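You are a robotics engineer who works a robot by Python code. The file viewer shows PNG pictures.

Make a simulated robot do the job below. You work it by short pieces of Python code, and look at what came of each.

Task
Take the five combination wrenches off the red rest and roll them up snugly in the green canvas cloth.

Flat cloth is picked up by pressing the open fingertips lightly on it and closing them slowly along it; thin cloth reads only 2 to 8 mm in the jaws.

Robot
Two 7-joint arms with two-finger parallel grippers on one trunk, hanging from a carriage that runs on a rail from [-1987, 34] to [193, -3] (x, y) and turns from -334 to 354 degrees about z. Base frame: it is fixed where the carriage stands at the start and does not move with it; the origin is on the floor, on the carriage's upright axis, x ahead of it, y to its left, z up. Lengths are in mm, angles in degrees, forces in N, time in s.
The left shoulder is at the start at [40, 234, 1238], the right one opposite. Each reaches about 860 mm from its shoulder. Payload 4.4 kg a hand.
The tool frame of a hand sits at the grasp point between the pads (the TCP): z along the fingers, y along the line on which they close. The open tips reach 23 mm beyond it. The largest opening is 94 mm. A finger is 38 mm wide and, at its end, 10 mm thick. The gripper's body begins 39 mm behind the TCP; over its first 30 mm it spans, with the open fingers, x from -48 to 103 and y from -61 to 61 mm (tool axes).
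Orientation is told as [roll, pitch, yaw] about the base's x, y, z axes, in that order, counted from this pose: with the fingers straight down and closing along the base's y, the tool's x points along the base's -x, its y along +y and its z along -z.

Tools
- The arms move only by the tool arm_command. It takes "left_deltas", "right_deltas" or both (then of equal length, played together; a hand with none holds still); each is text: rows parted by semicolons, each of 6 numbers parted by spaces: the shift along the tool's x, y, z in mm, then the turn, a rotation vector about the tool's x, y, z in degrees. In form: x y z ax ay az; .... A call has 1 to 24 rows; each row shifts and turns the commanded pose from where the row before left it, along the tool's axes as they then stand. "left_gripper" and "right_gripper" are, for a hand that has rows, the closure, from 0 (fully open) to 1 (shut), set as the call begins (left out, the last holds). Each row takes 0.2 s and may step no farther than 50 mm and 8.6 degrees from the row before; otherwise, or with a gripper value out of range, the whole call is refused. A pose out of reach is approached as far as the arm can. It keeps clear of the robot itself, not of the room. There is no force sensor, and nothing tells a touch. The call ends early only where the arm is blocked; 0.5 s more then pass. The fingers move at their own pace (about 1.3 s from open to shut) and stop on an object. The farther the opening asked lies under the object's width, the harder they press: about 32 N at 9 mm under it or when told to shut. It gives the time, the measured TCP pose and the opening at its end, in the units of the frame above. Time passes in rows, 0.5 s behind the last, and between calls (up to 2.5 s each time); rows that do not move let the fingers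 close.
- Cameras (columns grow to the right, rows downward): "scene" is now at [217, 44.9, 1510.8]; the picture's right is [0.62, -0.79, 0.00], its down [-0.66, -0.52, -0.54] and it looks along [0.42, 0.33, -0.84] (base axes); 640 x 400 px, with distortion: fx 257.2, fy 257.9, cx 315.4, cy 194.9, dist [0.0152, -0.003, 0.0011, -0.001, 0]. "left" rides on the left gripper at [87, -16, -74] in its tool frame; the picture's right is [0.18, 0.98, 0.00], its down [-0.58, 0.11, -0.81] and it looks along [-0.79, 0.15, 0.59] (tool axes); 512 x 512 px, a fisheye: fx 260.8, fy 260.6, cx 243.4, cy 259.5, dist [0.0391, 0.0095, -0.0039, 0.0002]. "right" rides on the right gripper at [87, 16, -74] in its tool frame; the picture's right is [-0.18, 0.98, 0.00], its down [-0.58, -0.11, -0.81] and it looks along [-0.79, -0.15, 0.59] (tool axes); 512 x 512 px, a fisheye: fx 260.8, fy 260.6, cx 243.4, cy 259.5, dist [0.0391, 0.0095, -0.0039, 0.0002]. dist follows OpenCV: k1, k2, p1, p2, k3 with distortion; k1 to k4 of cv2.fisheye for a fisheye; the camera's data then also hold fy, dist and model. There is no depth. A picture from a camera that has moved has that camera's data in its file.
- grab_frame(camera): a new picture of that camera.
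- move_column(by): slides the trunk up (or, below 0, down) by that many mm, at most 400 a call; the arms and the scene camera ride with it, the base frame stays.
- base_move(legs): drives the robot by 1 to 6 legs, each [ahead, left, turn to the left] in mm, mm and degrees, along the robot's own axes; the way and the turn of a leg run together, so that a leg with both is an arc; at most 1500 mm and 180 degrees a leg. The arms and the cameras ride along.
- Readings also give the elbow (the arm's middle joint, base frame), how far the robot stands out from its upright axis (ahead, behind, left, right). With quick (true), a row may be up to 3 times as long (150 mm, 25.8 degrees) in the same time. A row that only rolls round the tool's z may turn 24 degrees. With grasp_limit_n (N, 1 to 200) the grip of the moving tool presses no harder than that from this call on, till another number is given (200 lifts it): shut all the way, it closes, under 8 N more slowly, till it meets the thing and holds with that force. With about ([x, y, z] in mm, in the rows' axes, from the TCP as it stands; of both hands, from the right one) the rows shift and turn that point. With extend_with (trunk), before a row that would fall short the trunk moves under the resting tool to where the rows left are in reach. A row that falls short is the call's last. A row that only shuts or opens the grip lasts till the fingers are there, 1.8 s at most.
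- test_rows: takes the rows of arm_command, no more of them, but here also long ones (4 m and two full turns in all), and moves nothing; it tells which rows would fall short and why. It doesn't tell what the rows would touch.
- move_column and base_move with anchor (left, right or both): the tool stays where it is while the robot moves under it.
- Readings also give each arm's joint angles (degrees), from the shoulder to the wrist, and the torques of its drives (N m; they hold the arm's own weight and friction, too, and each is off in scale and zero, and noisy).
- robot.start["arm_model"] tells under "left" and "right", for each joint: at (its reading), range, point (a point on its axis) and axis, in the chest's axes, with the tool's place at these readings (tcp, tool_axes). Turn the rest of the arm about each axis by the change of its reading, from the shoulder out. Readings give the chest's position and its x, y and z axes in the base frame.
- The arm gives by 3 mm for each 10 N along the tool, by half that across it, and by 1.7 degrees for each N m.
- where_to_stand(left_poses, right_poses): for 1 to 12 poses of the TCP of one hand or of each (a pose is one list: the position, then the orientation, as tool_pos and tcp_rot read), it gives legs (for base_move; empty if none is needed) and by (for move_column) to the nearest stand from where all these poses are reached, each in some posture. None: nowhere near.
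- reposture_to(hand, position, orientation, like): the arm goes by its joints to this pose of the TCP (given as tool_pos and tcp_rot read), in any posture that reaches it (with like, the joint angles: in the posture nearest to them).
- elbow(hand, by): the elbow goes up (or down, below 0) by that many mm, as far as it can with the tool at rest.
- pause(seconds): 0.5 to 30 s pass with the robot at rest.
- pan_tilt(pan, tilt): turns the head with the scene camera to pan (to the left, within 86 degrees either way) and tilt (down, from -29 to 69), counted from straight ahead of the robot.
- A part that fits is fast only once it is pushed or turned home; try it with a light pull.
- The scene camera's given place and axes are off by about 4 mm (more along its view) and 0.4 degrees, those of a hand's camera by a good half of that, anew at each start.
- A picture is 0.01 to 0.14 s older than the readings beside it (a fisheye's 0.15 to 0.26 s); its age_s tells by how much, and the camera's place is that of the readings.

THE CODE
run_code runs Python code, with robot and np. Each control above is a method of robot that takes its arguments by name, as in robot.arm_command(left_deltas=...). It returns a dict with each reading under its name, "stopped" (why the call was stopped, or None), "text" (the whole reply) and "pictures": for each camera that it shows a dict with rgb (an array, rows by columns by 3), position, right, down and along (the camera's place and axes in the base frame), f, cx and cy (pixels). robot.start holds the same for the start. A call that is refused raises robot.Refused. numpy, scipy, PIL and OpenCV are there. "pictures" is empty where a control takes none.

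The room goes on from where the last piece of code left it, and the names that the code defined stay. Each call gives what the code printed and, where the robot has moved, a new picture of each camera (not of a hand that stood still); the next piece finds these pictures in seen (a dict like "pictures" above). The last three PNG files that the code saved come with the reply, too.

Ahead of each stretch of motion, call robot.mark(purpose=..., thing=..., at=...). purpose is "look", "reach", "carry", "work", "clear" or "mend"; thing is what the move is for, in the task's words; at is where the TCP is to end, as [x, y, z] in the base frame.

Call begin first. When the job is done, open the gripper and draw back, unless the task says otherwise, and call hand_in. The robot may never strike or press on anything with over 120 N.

Request:
begin()

```text
The code runs in /workdir/runs/start0.
t: 0.0
left_tool_pos: [377.4, 358.2, 1141.7]
left_tcp_rot: [0.0, 0.1, 0.0]
left_opening: 93.9
left_joint angles: [52.3, 68.3, -32.5, 128.1, 92.9, -115.2, 53.7]
left_joint torques: [12.09, 7.53, 7.42, -1.09, -0.06, -0.18, 0.11]
left_elbow: [178.5, 578.0, 1166.3]
right_tool_pos: [526.8, 57.5, 1136.0]
right_tcp_rot: [0.0, 0.0, 0.1]
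right_opening: 93.9
right_joint angles: [77.0, 1.8, -61.3, 81.8, 71.4, -115.2, 72.6]
right_joint torques: [23.25, -0.67, 8.55, 2.83, 0.17, 0.11, 0.09]
right_elbow: [410.0, -218.0, 1167.3]
trunk travel left (down, up): [-375.0, 395.0]
robot x, y, heading: [3.5, -1.3, 0.0]
stands out: [575.0, 94.0, 658.0, 305.0]
chest position: [0.6, 0.5, 1238.8]
chest axes: [[1.0, 0.0, 0.0], [0.0, 1.0, 0.0], [0.0, 0.0, 1.0]]
head pan, tilt: [38.2, 57.5]
at 0 s; pictures: scene, right, left
```

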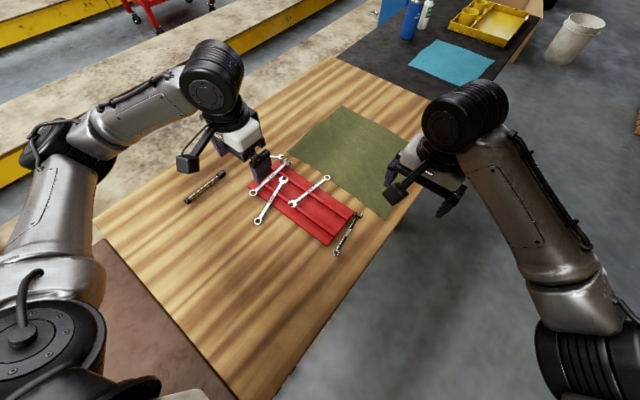

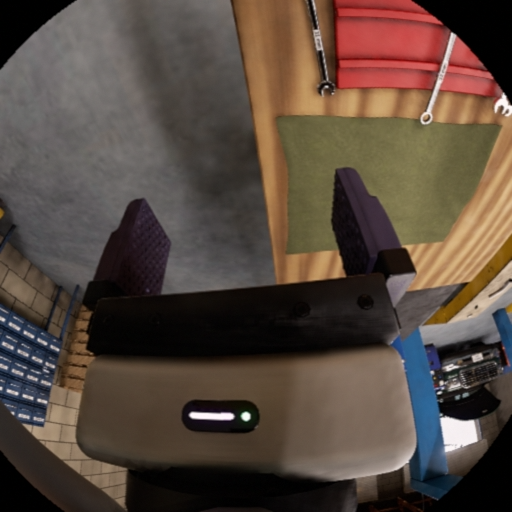

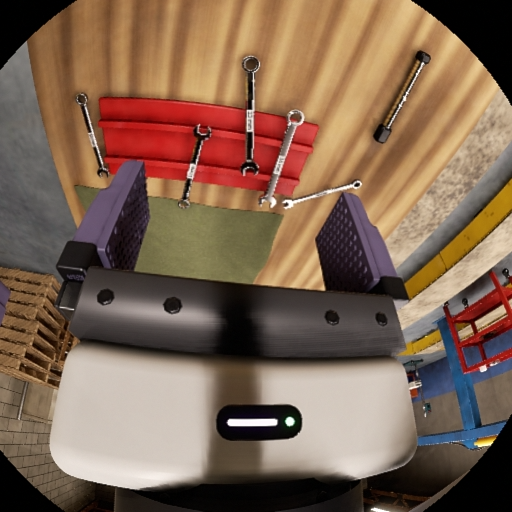

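```python
import numpy as np, cv2, json
from PIL import Image
s = robot.start
print(s.keys())
for k,v in s['pictures'].items():
    print(k, {a:b for a,b in v.items() if a!='rgb'})
print(s['arm_model'])
def up(pic, name, box=None, k=3):
    im = Image.fromarray(np.asarray(pic['rgb']).astype(np.uint8))
    if box: im = im.crop(box)
    im = im.resize((im.width*k, im.height*k), Image.LANCZOS)
    im.save(name)
up(s['pictures']['scene'],'a.png',(150,80,450,280),4)
up(s['pictures']['left'],'b.png',(40,20,460,300),3)
up(s['pictures']['right'],'c.png',(240,0,512,300),3)
```

```text
dict_keys(['stopped', 'text', 't', 'left_tool_pos', 'left_tcp_rot', 'left_opening', 'left_joint angles', 'left_joint torques', 'left_elbow', 'right_tool_pos', 'right_tcp_rot', 'right_opening', 'right_joint angles', 'right_joint torques', 'right_elbow', 'trunk travel left (down, up)', 'robot x, y, heading', 'stands out', 'chest position', 'chest axes', 'head pan, tilt', 'pictures', 'arm_model'])
scene {'position': array([ 217. ,   44.9, 1510.8]), 'right': array([ 0.6184, -0.7858,  0.    ]), 'down': array([-0.6626, -0.5215, -0.5376]), 'along': array([ 0.4225,  0.3325, -0.8432]), 'f': 257.2, 'cx': 315.4, 'cy': 194.9, 'fy': 257.9, 'dist': array([ 0.0152, -0.003 ,  0.0011, -0.001 ,  0.    ]), 'model': 'radial', 'age_s': 0.027}
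right {'position': array([ 440.2,   72. , 1209.2]), 'right': array([ 1.843e-01,  9.829e-01, -1.000e-04]), 'down': array([ 0.5801, -0.1086,  0.8073]), 'along': array([ 0.7935, -0.1488, -0.5901]), 'f': 260.8, 'cx': 243.4, 'cy': 259.5, 'fy': 260.6, 'dist': array([ 0.0391,  0.0095, -0.0039,  0.0002]), 'model': 'fisheye', 'age_s': 0.224}
left {'position': array([ 288.9,  340.5, 1217. ]), 'right': array([-1.832e-01,  9.830e-01,  1.000e-04]), 'down': array([0.5825, 0.1084, 0.8056]), 'along': array([ 0.7919,  0.1477, -0.5925]), 'f': 260.8, 'cx': 243.4, 'cy': 259.5, 'fy': 260.6, 'dist': array([ 0.0391,  0.0095, -0.0039,  0.0002]), 'model': 'fisheye', 'age_s': 0.215}
{'left': {'at': [52.34, 68.27, -32.48, 128.1, 92.91, -115.17, 53.71], 'range': [[-66.0, 170.0], [-23.0, 147.0], [-147.0, 147.0], [2.0, 144.0], [-164.0, 164.0], [-115.0, 115.0], [-172.0, 172.0]], 'point': [[40.0, 161.4, 0.0], [40.0, 234.3, 0.0], [72.9, 338.7, -25.4], [178.2, 576.0, -73.4], [258.8, 519.0, -27.6], [377.3, 357.6, 66.5], [377.3, 357.6, 11.5]], 'axis': [[0.0, -1.0, 0.0], [0.611, 0.0, 0.7916], [-0.2931, -0.9289, 0.2262], [0.2922, -0.3123, -0.9039], [-0.5356, 0.7296, -0.4253], [-0.8061, -0.5917, 0.0], [0.0, 0.0, 1.0]], 'slides': [False, False, False, False, False, False, False], 'tcp': [377.3, 357.6, -95.5], 'tool_axes': [[-1.0, 0.0001, 0.0], [0.0001, 1.0, 0.0], [0.0, 0.0, -1.0]]}, 'right': {'at': [77.02, 1.77, -61.31, 81.83, 71.44, -115.16, 72.56], 'range': [[-66.0, 170.0], [-23.0, 147.0], [-147.0, 147.0], [2.0, 144.0], [-164.0, 164.0], [-115.0, 115.0], [-172.0, 172.0]], 'point': [[40.0, -161.4, 0.0], [40.0, -234.4, 0.0], [149.4, -237.8, -25.2], [409.0, -218.5, -69.6], [466.8, -133.4, -34.3], [526.8, 57.7, 59.8], [526.8, 57.7, 4.8]], 'axis': [[0.0, -1.0, 0.0], [-0.2245, 0.0, -0.9745], [0.974, -0.0308, -0.2244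], [0.1825, -0.4799, 0.8581], [0.2712, 0.8635, 0.4252], [0.954, -0.2998, 0.0003], [0.0003, -0.0001, -1.0]], 'slides': [False, False, False, False, False, False, False], 'tcp': [526.8, 57.7, -102.2], 'tool_axes': [[-1.0, 0.0002, -0.0003], [0.0002, 1.0, -0.0001], [0.0003, -0.0001, -1.0]]}}
at 0 s; pictures: a.png, b.png, c.png
```

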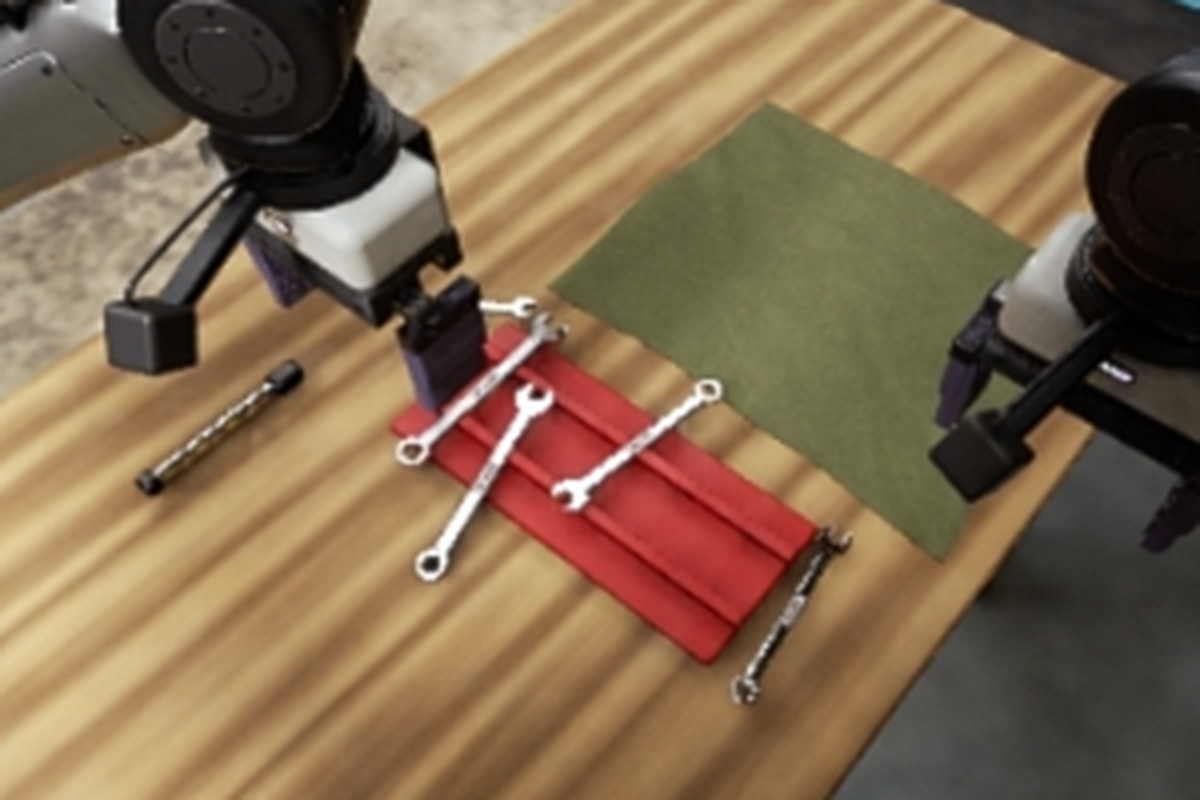

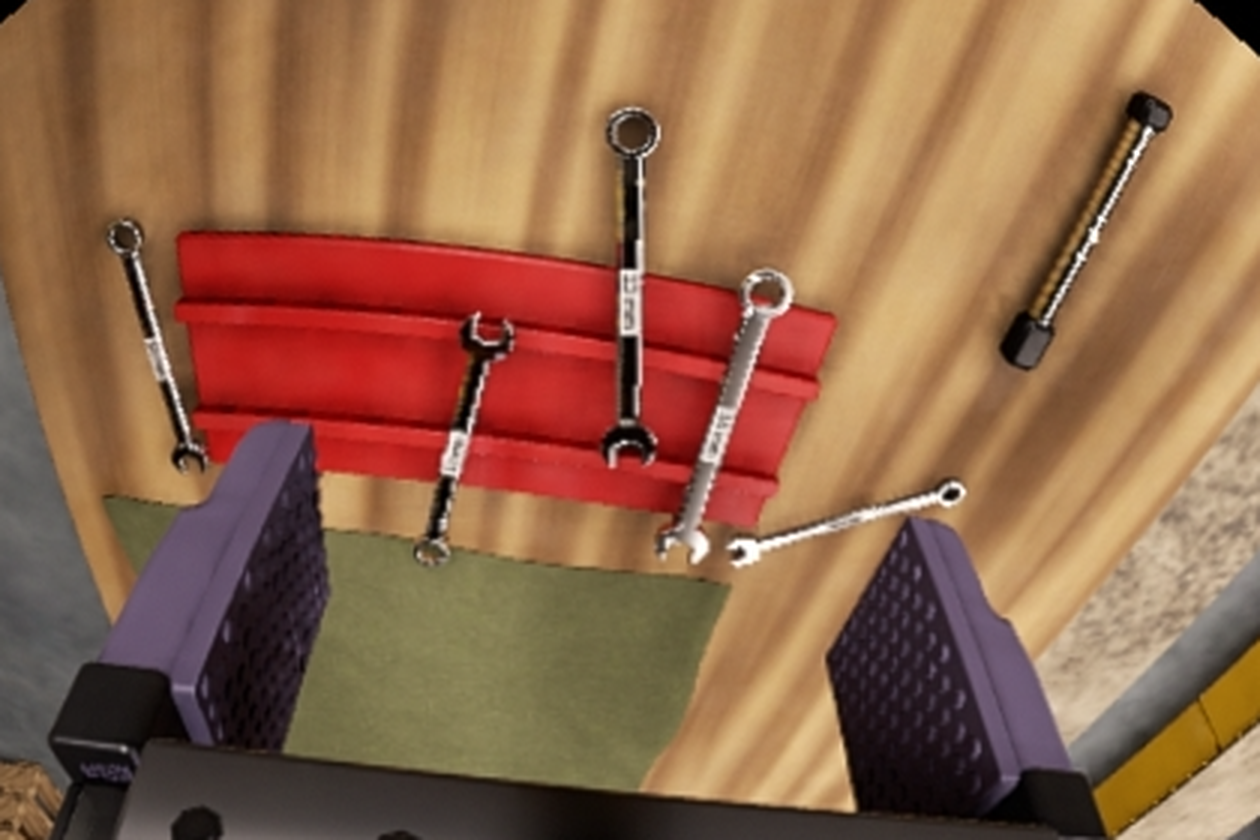

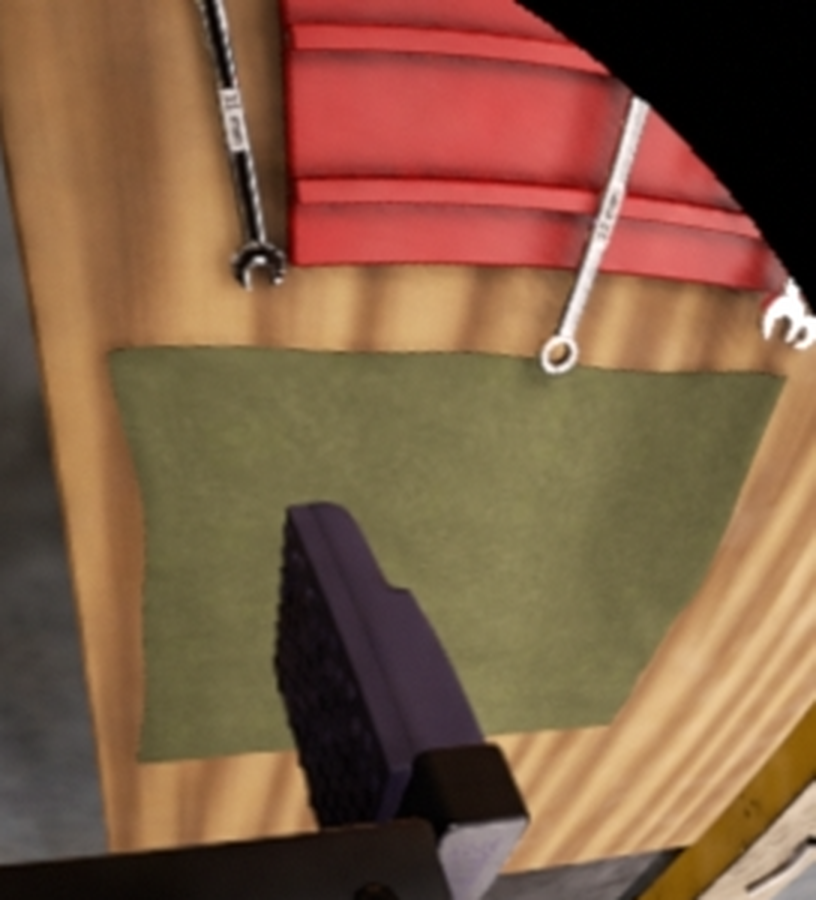

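```python
def ray(pic, uv):
    K = np.array([[pic['f'],0,pic['cx']],[0,pic['fy'],pic['cy']],[0,0,1.]])
    p = np.array(uv,float).reshape(-1,1,2)
    if pic['model']=='fisheye':
        n = cv2.fisheye.undistortPoints(p,K,np.array(pic['dist'],float).reshape(4,1)).reshape(-1,2)
    else:
        n = cv2.undistortPoints(p,K,np.array(pic['dist'],float)).reshape(-1,2)
    d = n[:,:1]*pic['right']+n[:,1:]*pic['down']+pic['along']
    d/=np.linalg.norm(d,axis=1,keepdims=True)
    return d if np.ndim(uv)>1 else d[0]
def proj(pic,P):
    P=np.array(P,float); sh=P.shape
    Q=P.reshape(-1,3)-pic['position']
    x=Q@pic['right'];y=Q@pic['down'];z=Q@pic['along']
    D=pic['dist']
    if pic['model']=='fisheye':
        r=np.hypot(x,y)+1e-9; th=np.arctan2(r,z)
        td=th*(1+D[0]*th**2+D[1]*th**4+D[2]*th**6+D[3]*th**8)
        a=x/r*td;b=y/r*td
    else:
        a0=x/z;b0=y/z;r2=a0*a0+b0*b0
        k=1+D[0]*r2+D[1]*r2**2+D[4]*r2**3
        a=a0*k+2*D[2]*a0*b0+D[3]*(r2+2*a0*a0);b=b0*k+D[2]*(r2+2*b0*b0)+2*D[3]*a0*b0
    return np.stack([pic['f']*a+pic['cx'],pic['fy']*b+pic['cy']],-1).reshape(sh[:-1]+(2,))
def onz(pic,uv,z):
    d=ray(pic,uv); o=pic['position']
    t=(z-o[2])/d[...,2]
    return o+d*np.asarray(t)[...,None]
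def tri(obs):
    A=np.zeros((3,3));b=np.zeros(3)
    for pic,uv in obs:
        d=ray(pic,uv);M=np.eye(3)-np.outer(d,d);A+=M;b+=M@pic['position']
    P=np.linalg.solve(A,b)
    return P.round(1),[ (proj(pic,P)-uv).round(1).tolist() for pic,uv in obs]
S,L,R=[s['pictures'][k] for k in('scene','left','right')]
fs=lambda x,y:(150+(x+.5)/4-.5,80+(y+.5)/4-.5)
fl=lambda x,y:(40+(x+.5)/3-.5,20+(y+.5)/3-.5)
fr=lambda x,y:(240+(x+.5)/3-.5,(y+.5)/3-.5)
pts={
'cloth near right':[(S,fs(945,562)),(L,fl(104,495)),(R,fr(108,351))],
'cloth near left':[(S,fs(549,288)),(L,fl(729,583)),(R,fr(785,376))],
'cloth far left':[(S,fs(768,101)),(R,fr(612,724))],
'w11 ring':[(S,fs(744,689)),(L,fl(125,237))],
'w11 open':[(S,fs(835,541)),(L,fl(188,459)),(R,fr(259,268))],
'w12 ring':[(S,fs(708,390)),(L,fl(432,551)),(R,fr(559,354))],
'w12 open':[(S,fs(570,496)),(L,fl(489,333))],
'w13 ring':[(S,fs(431,565)),(L,fl(633,131))],
'w13 open':[(S,fs(535,399)),(L,fl(629,449))],
'w14 ring':[(S,fs(411,451)),(L,fl(767,292))],
'w14 open':[(S,fs(549,329)),(L,fl(683,546))],
'w10 open':[(S,fs(524,307)),(L,fl(742,551))],
'rest nr':[(S,fs(708,664)),(L,fl(179,234))],
'rest nl':[(S,fs(390,427)),(L,fl(836,316))],
'ext a':[(S,fs(150,482)),(L,fl(1149,112))],
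'ext b':[(S,fs(287,376)),(L,fl(1027,340))],
}
for k,v in pts.items(): print(k,*tri(v))
```

```text
cloth near right [584.4  89.  877. ] [[-0.1, 2.0], [0.6, 2.7], [1.0, -0.2]]
cloth near left [604.2 472.9 872.5] [[-1.0, 1.5], [-0.0, 2.4], [-0.7, 1.1]]
cloth far left [908.  466.2 875.1] [[-0.6, 0.5], [-0.5, 1.2]]
w11 ring [421.2 145.1 887.8] [[-1.3, 2.0], [0.2, 4.3]]
w11 open [550.  155.5 882.1] [[0.3, 1.8], [0.9, 2.9], [1.2, -0.9]]
w12 ring [589.7 296.7 894.5] [[-0.2, 1.9], [0.8, 2.6], [0.4, 0.7]]
w12 open [455.1 317.3 897.6] [[-1.0, 2.2], [0.2, 4.9]]
w13 ring [359.4 360.2 892. ] [[-1.9, 1.8], [-1.7, 5.5]]
w13 open [502.8 390.  899.3] [[-0.3, 1.6], [0.6, 3.2]]
w14 ring [412.9 429.9 898.6] [[-1.2, 2.0], [-0.6, 5.1]]
w14 open [567.9 434.6 885.7] [[-0.0, 1.1], [0.7, 1.9]]
w10 open [582.6 477.1 865.9] [[0.1, 1.5], [1.0, 2.5]]
rest nr [420.3 172.7 887.8] [[-1.3, 2.0], [0.1, 4.5]]
rest nl [425.6 472.1 874.8] [[-1.2, 2.1], [-0.6, 5.0]]
ext a [280.8 511.4 957. ] [[-2.0, -0.3], [-4.4, 0.7]]
ext b [412.5 578.6 863.3] [[-1.5, 2.2], [-1.3, 5.0]]
at 0 s; pictures: none, as the robot has not moved
```

```python
from scipy.spatial.transform import Rotation as Rot
from scipy.optimize import least_squares
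def topview(pic,z,x0,x1,y0,y1,k=2,name=None,grid=50):
    # picture: up = +x, left = +y
    xs=x1-(np.arange(int((x1-x0)*k))+.5)/k; ys=y1-(np.arange(int((y1-y0)*k))+.5)/k
    X,Y=np.meshgrid(xs,ys,indexing='ij')
    P=np.stack([X,Y,np.full_like(X,z)],-1)
    uv=proj(pic,P).astype(np.float32)
    im=cv2.remap(np.ascontiguousarray(pic['rgb']).astype(np.uint8),uv[...,0],uv[...,1],cv2.INTER_CUBIC)
    if grid:
        for x in range(int(np.ceil(x0/grid))*grid,int(x1),grid):
            r=int((x1-x)*k); cv2.putText(im,str(x),(2,r-2),0,0.4,(255,255,0),1)
            for y in range(int(np.ceil(y0/grid))*grid,int(y1),grid):
                c=int((y1-y)*k); cv2.drawMarker(im,(c,r),(0,255,255),cv2.MARKER_CROSS,6,1)
        for y in range(int(np.ceil(y0/grid))*grid,int(y1),grid):
            c=int((y1-y)*k); cv2.putText(im,str(y),(c-10,12),0,0.4,(255,255,0),1)
    if name: Image.fromarray(im).save(name)
    return im
topview(S,875,250,1000,0,700,1.4,'a.png');topview(L,875,250,1000,0,700,1.4,'b.png');topview(R,875,250,1000,0,700,1.4,'c.png')
R0=np.diag([-1.,1,-1])
def rpy2R(r): return Rot.from_euler('xyz',r,degrees=True).as_matrix()@R0
def R2rpy(M): return Rot.from_matrix(M@R0.T).as_euler('xyz',degrees=True)
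AM=s['arm_model']
def fk(h,q,full=False):
    m=AM[h]; Rm=np.eye(3); t=np.zeros(3); pts=[]
    for i in range(7):
        p=np.array(m['point'][i]); a=np.array(m['axis'][i]); a=a/np.linalg.norm(a)
        pts.append(Rm@p+t)
        Ri=Rot.from_rotvec(a*np.radians(q[i]-m['at'][i])).as_matrix()
        t=t+Rm@(p-Ri@p); Rm=Rm@Ri
    P=Rm@np.array(m['tcp'])+t; T=Rm@np.array(m['tool_axes']).T
    return (P,T,np.array(pts)) if full else (P,T)
def ik(h,P,T,base,q0):
    Rb=Rot.from_euler('z',base[2],degrees=True).as_matrix(); o=np.array([base[0],base[1],base[3]])
    Pc=Rb.T@(np.array(P)-o); Tc=Rb.T@T
    rg=np.array(AM[h]['range']); mid=rg.mean(1); hw=(rg[:,1]-rg[:,0])/2
    def f(q):
        p,t=fk(h,q)
        return np.r_[p-Pc,Rot.from_matrix(t@Tc.T).as_rotvec()*300,2*((q-mid)/hw)**3]
    r=least_squares(f,np.clip(q0,rg[:,0]+.5,rg[:,1]-.5),bounds=(rg[:,0],rg[:,1]),max_nfev=60)
    el=Rb@fk(h,r.x,True)[2][3]+o
    return r.x,np.linalg.norm(r.fun[:6]),el
LP={'w14':([490,432,905],[0,0,2]),'w13':([431,375,905],[0,0,12]),'w10':([555,535,897],[0,0,-62]),'w11':([485,150,897],[0,0,5]),'place':([745,175,900],[0,0,0]),
'flap0':([660,110,897],[0,0,0]),'flap1':([660,220,905],[-30,0,0]),'roll0':([745,170,905],[35,0,0]),'roll1':([745,220,915],[-60,0,0]),'roll8':([745,400,905],[35,0,0]),'roll9':([745,450,915],[-60,0,0])}
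RP={'w11':([485,150,897],[0,0,5]),'w12':([522,307,905],[0,0,-9]),'place':([745,175,900],[0,0,0]),'flap0':([835,110,897],[0,0,0]),'flap1':([835,220,905],[0,0,0]),'flap1t':([835,220,905],[-25,0,0])}
for base in ([190,-3,15,1238],[190,-3,28,1238]):
    print(base)
    for h,PP in (('left',LP),('right',RP)):
        for k,(p,r) in PP.items():
            q,e,el=ik(h,p,rpy2R(r),base,np.array(AM[h]['at']))
            print(h,k,q.round(0),round(e,1),el.round(0))
```

```text
[190, -3, 15, 1238]
left w14 [ 58.  68. -82. 118.  69. -77.  39.] 0.0 [ 220.  596. 1153.]
left w13 [ 53.  70. -82. 132.  62. -79.  61.] 0.0 [ 204.  596. 1146.]
left w10 [ 61.  64. -80.  95.  76. -75. -46.] 0.0 [ 246.  591. 1151.]
left w11 [  71.   29. -104.  126.   62.  -82.   91.] 0.0 [ 436.  468. 1118.]
left place [ 74.  13. -93.  71.  77. -79.  45.] 0.0 [ 498.  378. 1132.]
left flap0 [ 74.  14. -98.  91.  74. -79.  64.] 0.0 [ 496.  383. 1131.]
left flap1 [ 59.  35. -76.  92.  89. -68.  35.] 0.0 [ 394.  488. 1078.]
left roll0 [  79.   -1. -109.   63.   68.  -96.   54.] 0.0 [ 531.  292. 1159.]
left roll1 [ 51.  20. -52.  60. 108. -78.   5.] 0.0 [ 424.  411. 1027.]
left roll8 [ 71.  24. -90.  68.  47. -95.  33.] 0.1 [ 459.  441. 1122.]
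left roll9 [  66.   19.  -48.   10.  106. -102.  -28.] 15.4 [ 469.  420. 1112.]
right w11 [  71.    6. -103.  110.   67.  -83.  117.] 0.0 [ 633. -137. 1109.]
right w12 [ 69. -15. -95.  73.  70. -85. 114.] 0.0 [ 576.  -13. 1109.]
right place [ 73.   5. -92.  64.  76. -80.  76.] 0.0 [ 637. -126. 1128.]
right flap0 [ 73.   8. -87.  50.  76. -79.  58.] 0.0 [ 640. -144. 1127.]
right flap1 [ 74. -18. -79.  10.  72. -76.  44.] 16.1 [ 574.    9. 1148.]
right flap1t [ 74. -22. -86.  10.  61. -91.  49.] 57.5 [ 556.   29. 1147.]
[190, -3, 28, 1238]
left w14 [ 69.  50. -91. 108.  72. -78.  34.] 0.0 [ 206.  575. 1144.]
left w13 [ 67.  53. -93. 123.  66. -80.  57.] 0.0 [ 184.  578. 1137.]
left w10 [ 70.  45. -87.  83.  77. -77. -51.] 0.0 [ 239.  564. 1140.]
left w11 [  73.   17. -105.  118.   66.  -81.   82.] 0.0 [ 387.  455. 1123.]
left place [ 72.  -7. -91.  53.  75. -80.  33.] 0.0 [ 460.  322. 1125.]
left flap0 [ 72.  -2. -97.  78.  74. -81.  54.] 0.0 [ 448.  351. 1121.]
left flap1 [ 64.  17. -80.  78.  92. -71.  27.] 0.0 [ 370.  449. 1080.]
left roll0 [ 71. -20. -97.  42.  50. -98.  37.] 0.0 [ 472.  237. 1121.]
left roll1 [ 61.  -1. -60.  34. 110. -84.  -7.] 0.0 [ 426.  348. 1069.]
left roll8 [ 73.   3. -94.  48.  47. -88.  24.] 0.0 [ 438.  379. 1125.]
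left roll9 [ 69.   6. -57.  10. 110. -98. -27.] 57.9 [ 423.  404. 1120.]
right w11 [  70.   18. -102.  119.   64.  -84.  126.] 0.0 [ 678. -110. 1105.]
right w12 [ 72.  -0. -96.  85.  72. -82. 124.] 0.0 [ 634.    4. 1119.]
right place [ 73.  24. -93.  80.  76. -78.  86.] 0.0 [ 693. -139. 1135.]
right flap0 [ 72.  29. -89.  70.  78. -78.  70.] 0.0 [ 696. -176. 1134.]
right flap1 [ 73.  10. -86.  46.  77. -80.  64.] 0.0 [ 669.  -54. 1133.]
right flap1t [ 73. -11. -75.  10.  53. -95.  50.] 12.7 [ 598.   60. 1140.]
at 0 s; pictures: a.png, b.png, c.png
```

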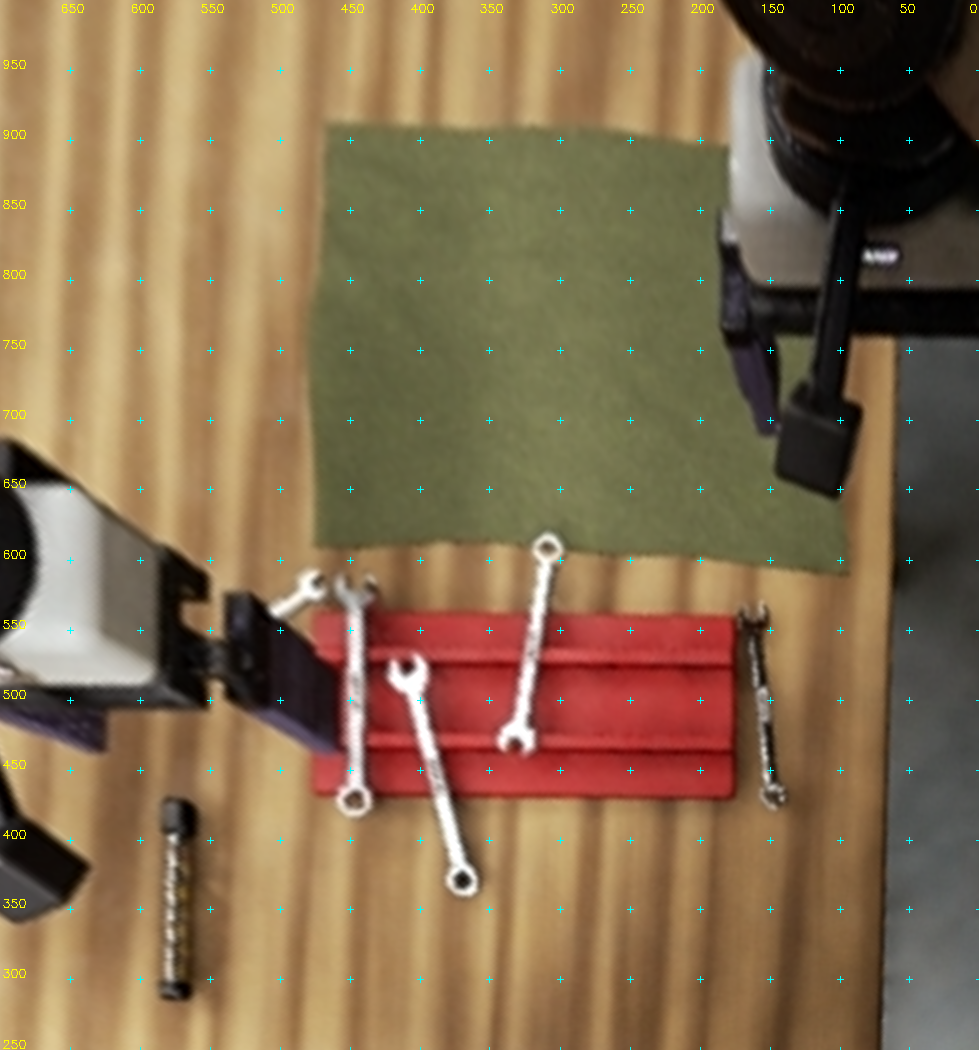

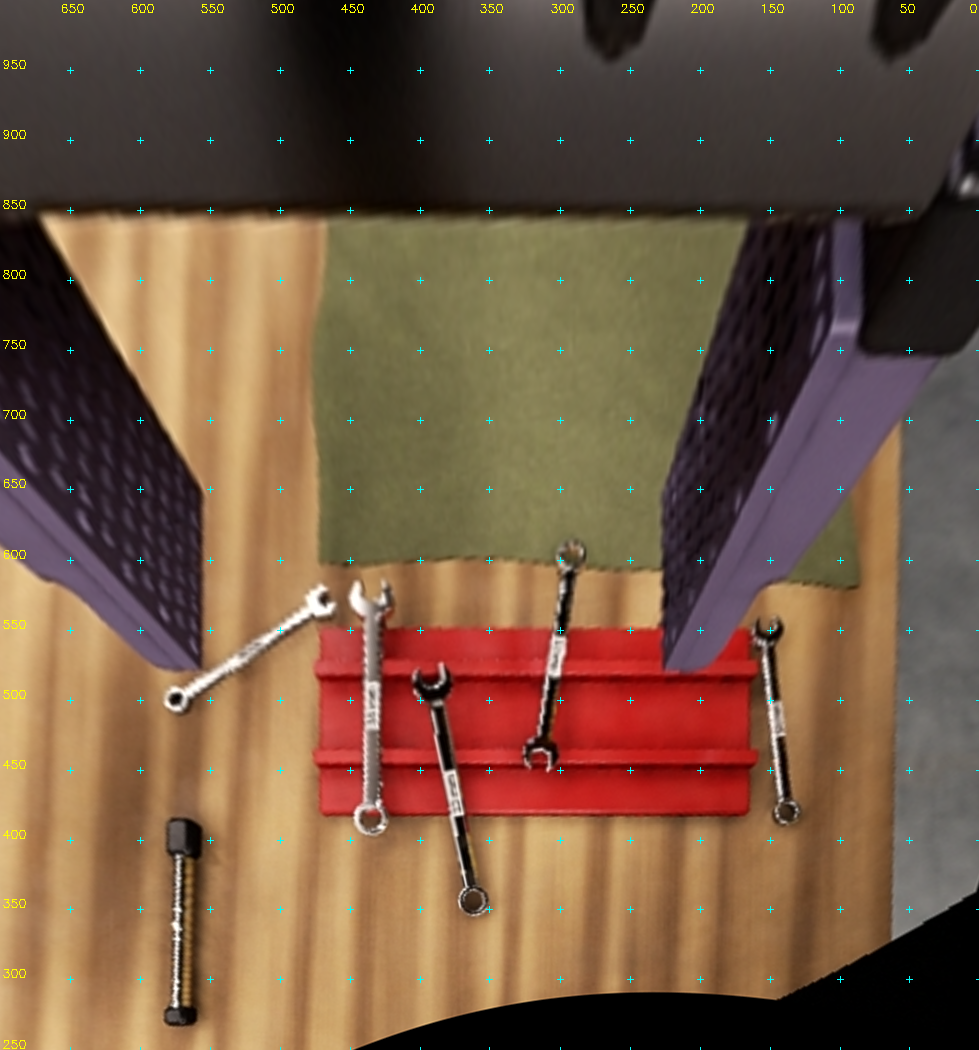

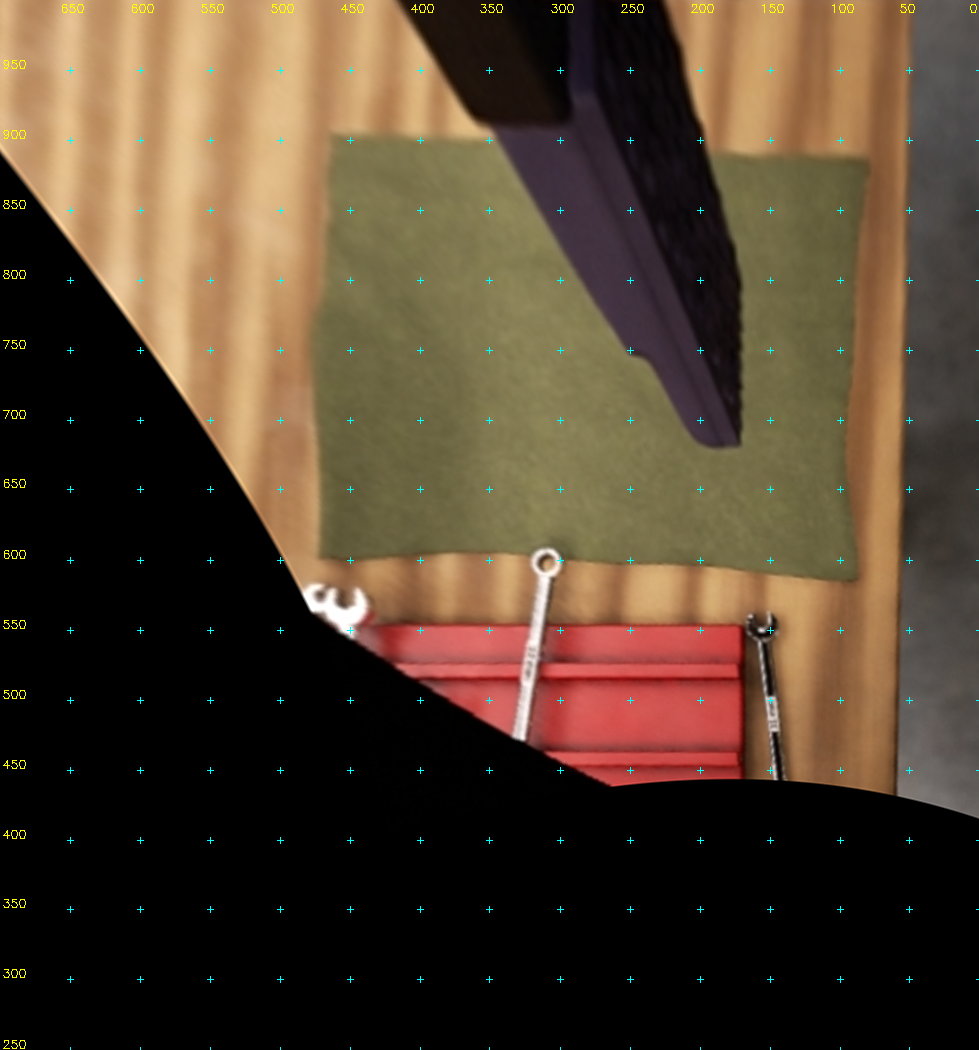

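```python
LOG=[]
def show(r,keys=('t','stopped','left_tool_pos','left_tcp_rot','left_opening','right_tool_pos','right_tcp_rot','right_opening')):
    print({k:r.get(k) for k in keys})
robot.mark(purpose='reach',thing='combination wrenches',at=[405,470,1141])
r=robot.base_move(legs=[[181,-37,20]])
print(r['text'])
robot.mark(purpose='look',thing='green canvas cloth and wrenches',at=r['left_tool_pos'])
r=robot.pan_tilt(pan=12,tilt=62)
print(r['text'])
last=r
```

```text
t: 1.9
left_tool_pos: [418.4, 461.5, 1142.6]
left_tcp_rot: [-0.1, -0.1, 19.8]
left_opening: 93.9
left_joint angles: [52.3, 68.3, -32.5, 128.1, 92.9, -115.2, 53.7]
left_joint torques: [12.72, 7.02, 7.01, -1.3, -0.08, -0.21, 0.14]
left_elbow: [158.3, 598.2, 1166.0]
right_tool_pos: [662.1, 229.8, 1135.3]
right_tcp_rot: [0.0, 0.1, 19.7]
right_opening: 93.9
right_joint angles: [77.0, 1.8, -61.3, 81.8, 71.4, -115.2, 72.6]
right_joint torques: [24.08, -0.38, 8.26, 3.12, 0.16, 0.13, 0.04]
right_elbow: [642.0, -70.4, 1166.1]
trunk travel left (down, up): [-375.0, 395.0]
robot x, y, heading: [181.6, -2.8, 19.8]
stands out: [575.0, 94.0, 658.0, 305.0]
chest position: [185.0, -1.4, 1235.8]
chest axes: [[0.9408, 0.339, 0.0003], [-0.339, 0.9408, -0.0001], [-0.0003, 0.0, 1.0]]
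head pan, tilt: [38.2, 57.5]
t: 3.2
left_tool_pos: [418.4, 461.6, 1142.5]
left_tcp_rot: [-0.1, -0.1, 19.8]
left_opening: 93.9
left_joint angles: [52.3, 68.3, -32.5, 128.1, 92.9, -115.2, 53.7]
left_joint torques: [12.58, 7.31, 7.25, -0.65, -0.15, -0.24, 0.17]
left_elbow: [156.8, 598.1, 1162.9]
right_tool_pos: [662.2, 230.0, 1135.2]
right_tcp_rot: [0.0, 0.1, 19.7]
right_opening: 93.9
right_joint angles: [77.0, 1.8, -61.3, 81.8, 71.4, -115.2, 72.6]
right_joint torques: [23.55, -0.82, 8.19, 2.51, 0.06, 0.11, 0.12]
right_elbow: [642.0, -70.4, 1166.1]
trunk travel left (down, up): [-375.0, 395.0]
robot x, y, heading: [182.1, -2.8, 19.8]
stands out: [575.0, 94.0, 658.0, 305.0]
chest position: [185.2, -1.4, 1235.8]
chest axes: [[0.9407, 0.3394, 0.0], [-0.3394, 0.9407, 0.0], [0.0, 0.0, 1.0]]
head pan, tilt: [12.0, 61.9]
at 3 s; pictures: scene, right, left
```

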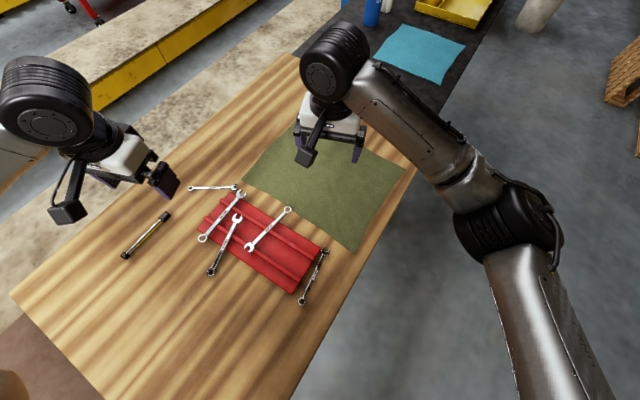

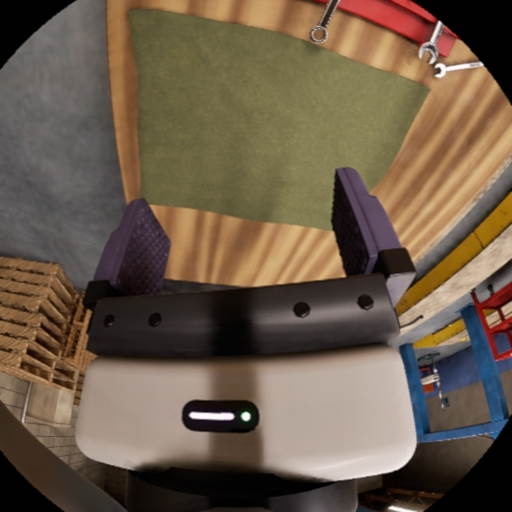

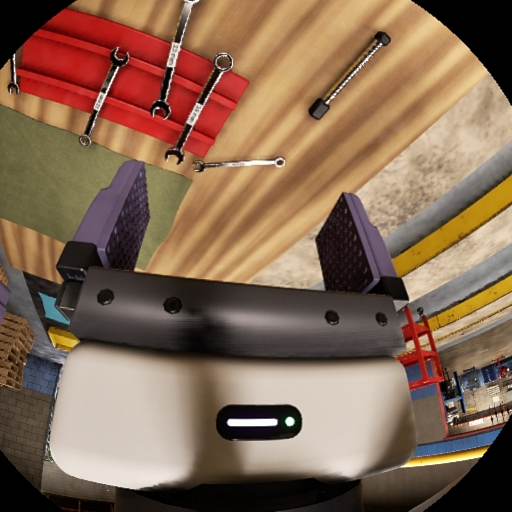

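```python
from scipy.interpolate import CubicSpline, PchipInterpolator
PICS={'S0':S,'L0':L,'R0':R,'S1':seen['scene'],'L1':seen['left'],'R1':seen['right']}
CMD={'left':[np.array([418.4,461.5,1142.5]),rpy2R([0,0,19.8])],'right':[np.array([662.1,229.9,1135.5]),rpy2R([0,0,19.8])]}
def asR(r): 
    r=np.array(r,float); return r if r.shape==(3,3) else rpy2R(r)
def path(h,wps,n=None,v=40,w=7.0,ease=True,start=None):
    """smooth path through waypoints [(pos,rot),..] from the commanded pose; returns list of poses"""
    p0,r0=start or CMD[h]
    Ps=np.array([p0]+[np.array(p,float) for p,_ in wps]); Rs=[r0]+[asR(r) for _,r in wps]
    rv=np.array([Rot.from_matrix(x@r0.T).as_rotvec() for x in Rs])
    seg=np.maximum(np.linalg.norm(np.diff(Ps,axis=0),axis=1)/v,np.degrees(np.linalg.norm(np.diff(rv,axis=0),axis=1))/w)+1e-6
    u=np.r_[0,np.cumsum(seg)]
    fp=PchipInterpolator(u,Ps); frv=PchipInterpolator(u,rv)
    n=n or max(2,int(np.ceil(u[-1]*(1.25 if ease else 1))))
    while True:
        t=np.arange(1,n+1)/n
        if ease:
            a=0.2; vm=1/(1-a)
            t=np.where(t<a,vm*t*t/(2*a),np.where(t>1-a,1-vm*(1-t)**2/(2*a),vm*(t-a/2)))
        out=[(fp(x*u[-1]),Rot.from_rotvec(frv(x*u[-1])).as_matrix()@r0) for x in t]
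        pp=[(p0,r0)]+out
        if all(np.linalg.norm(b[0]-a_[0])<49 and np.degrees(Rot.from_matrix(a_[1].T@b[1]).magnitude())<8.5 for a_,b in zip(pp,pp[1:])): return out
        n+=1
def torows(start,poses):
    p,Rm=start; rows=[]
    for q,T in poses:
        d=np.round(Rm.T@(q-p),3); a=np.round(np.degrees(Rot.from_matrix(Rm.T@T).as_rotvec()),3)
        rows.append(' '.join('%.3f'%x for x in np.r_[d,a]))
        p=p+Rm@d; Rm=Rm@Rot.from_rotvec(np.radians(a)).as_matrix()
    return '; '.join(rows),[p,Rm]
def clos(mm): return float(np.clip(1-mm/94.,0,1))
def go(left=None,right=None,lg=None,rg=None,test=False,quiet=False,**kw):
    global last
    D={h:list(p) for h,p in (('left',left),('right',right)) if p}
    N=max(len(p) for p in D.values())
    for p in D.values(): p+= [p[-1]]*(N-len(p))
    if test:
        a={h+'_deltas':torows(CMD[h],p[:24])[0] for h,p in D.items()}
        print(N,robot.test_rows(**a)['text']); return
    for i in range(0,N,24):
        a={};new={}
        for h,p in D.items(): a[h+'_deltas'],new[h]=torows(CMD[h],p[i:i+24])
        if lg is not None: a['left_gripper']=lg
        if rg is not None: a['right_gripper']=rg
        r=robot.arm_command(**a,**kw); last=r
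        for h in D: CMD[h]=new[h]
        if not quiet or r['stopped']:
            for h in D:
                print('t',r['t'],'n',len(D[h][i:i+24]),h,'pos',r[h+'_tool_pos'],'rot',r[h+'_tcp_rot'],'open',r[h+'_opening'],'err',(np.array(r[h+'_tool_pos'])-CMD[h][0]).round(1),'q',np.round(r[h+'_joint angles']).tolist(),'tq',r[h+'_joint torques'])
        if r['stopped']:
            print('STOPPED',r['text'])
            raise RuntimeError('stopped')
    return r
def hold(h,n=1): return [tuple(CMD[h])]*n
pl=path('left',[([488,432,975],[0,0,0])])
pr=path('right',[([770,-90,1060],[0,0,50])])
go(pl,pr,test=True)
robot.mark(purpose='reach',thing='largest combination wrench',at=[488,432,975])
r=go(pl,pr,lg=clos(36))
print(r['pictures'].keys())
```

```text
11 every row is in reach
t 5.7 n 11 left pos [488.5, 433.1, 973.8] rot [-0.2, -0.1, 0.2] open 35.8 err [ 0.5  1.1 -1.2] q [49.0, 60.0, -56.0, 119.0, 71.0, -96.0, 32.0] tq [14.46, 6.87, 8.04, 1.53, -0.13, -0.27, 0.13]
t 5.7 n 11 right pos [766.8, -87.9, 1060.7] rot [0.1, 0.1, 50.0] open 93.9 err [-3.2  2.1  0.7] q [79.0, 52.0, -77.0, 104.0, 85.0, -96.0, 21.0] tq [19.24, 3.1, 10.3, 0.82, 0.1, 0.15, 0.22]
dict_keys([])
at 6 s; pictures: scene, right, left
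```

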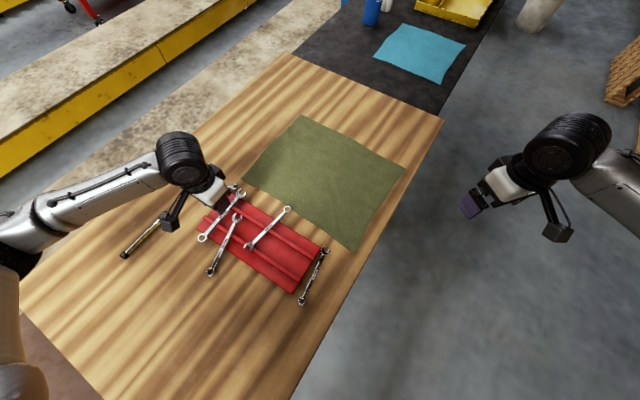

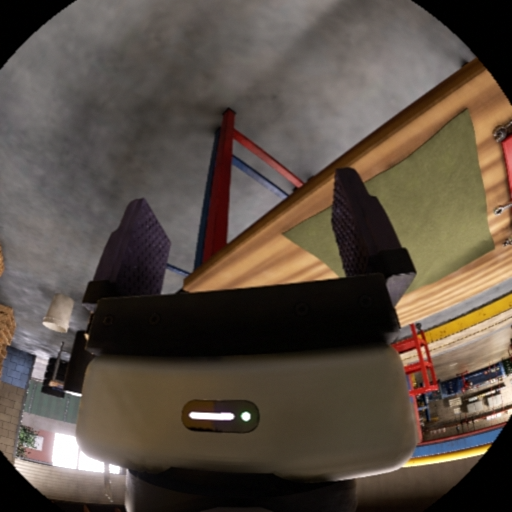

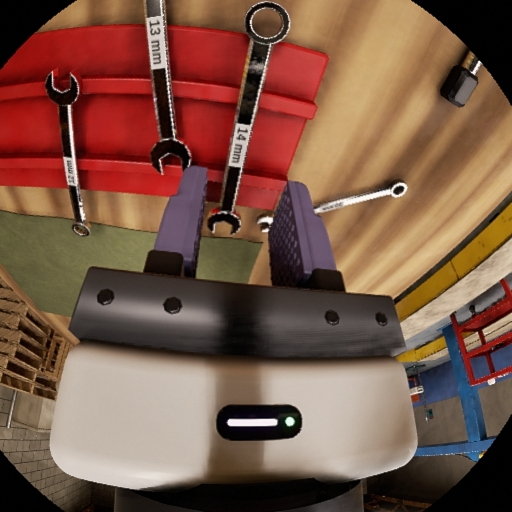

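```python
g=robot.grab_frame(camera='left'); print(g['text'])
PICS.update(L2=g['pictures']['left'],S2=seen['scene'],R2=seen['right'])
print({k:v for k,v in PICS['L2'].items() if k!='rgb'}); print(seen['left']['position'])
up(PICS['L2'],'a.png',(20,0,500,280),3)
up(PICS['L1'],'b.png',(0,0,420,220),3)
up(PICS['R1'],'c.png',(100,0,500,240),3)
```

```text
taken
{'position': array([ 400.5,  415.5, 1048.1]), 'right': array([-0.1845,  0.9828, -0.0018]), 'down': array([0.5784, 0.11  , 0.8083]), 'along': array([ 0.7946,  0.1481, -0.5887]), 'f': 260.8, 'cx': 243.4, 'cy': 259.5, 'fy': 260.6, 'dist': array([ 0.0391,  0.0095, -0.0039,  0.0002]), 'model': 'fisheye', 'age_s': 0.195}
[ 400.5  415.5 1048.1]
at 6 s; pictures: a.png, b.png, c.png
```

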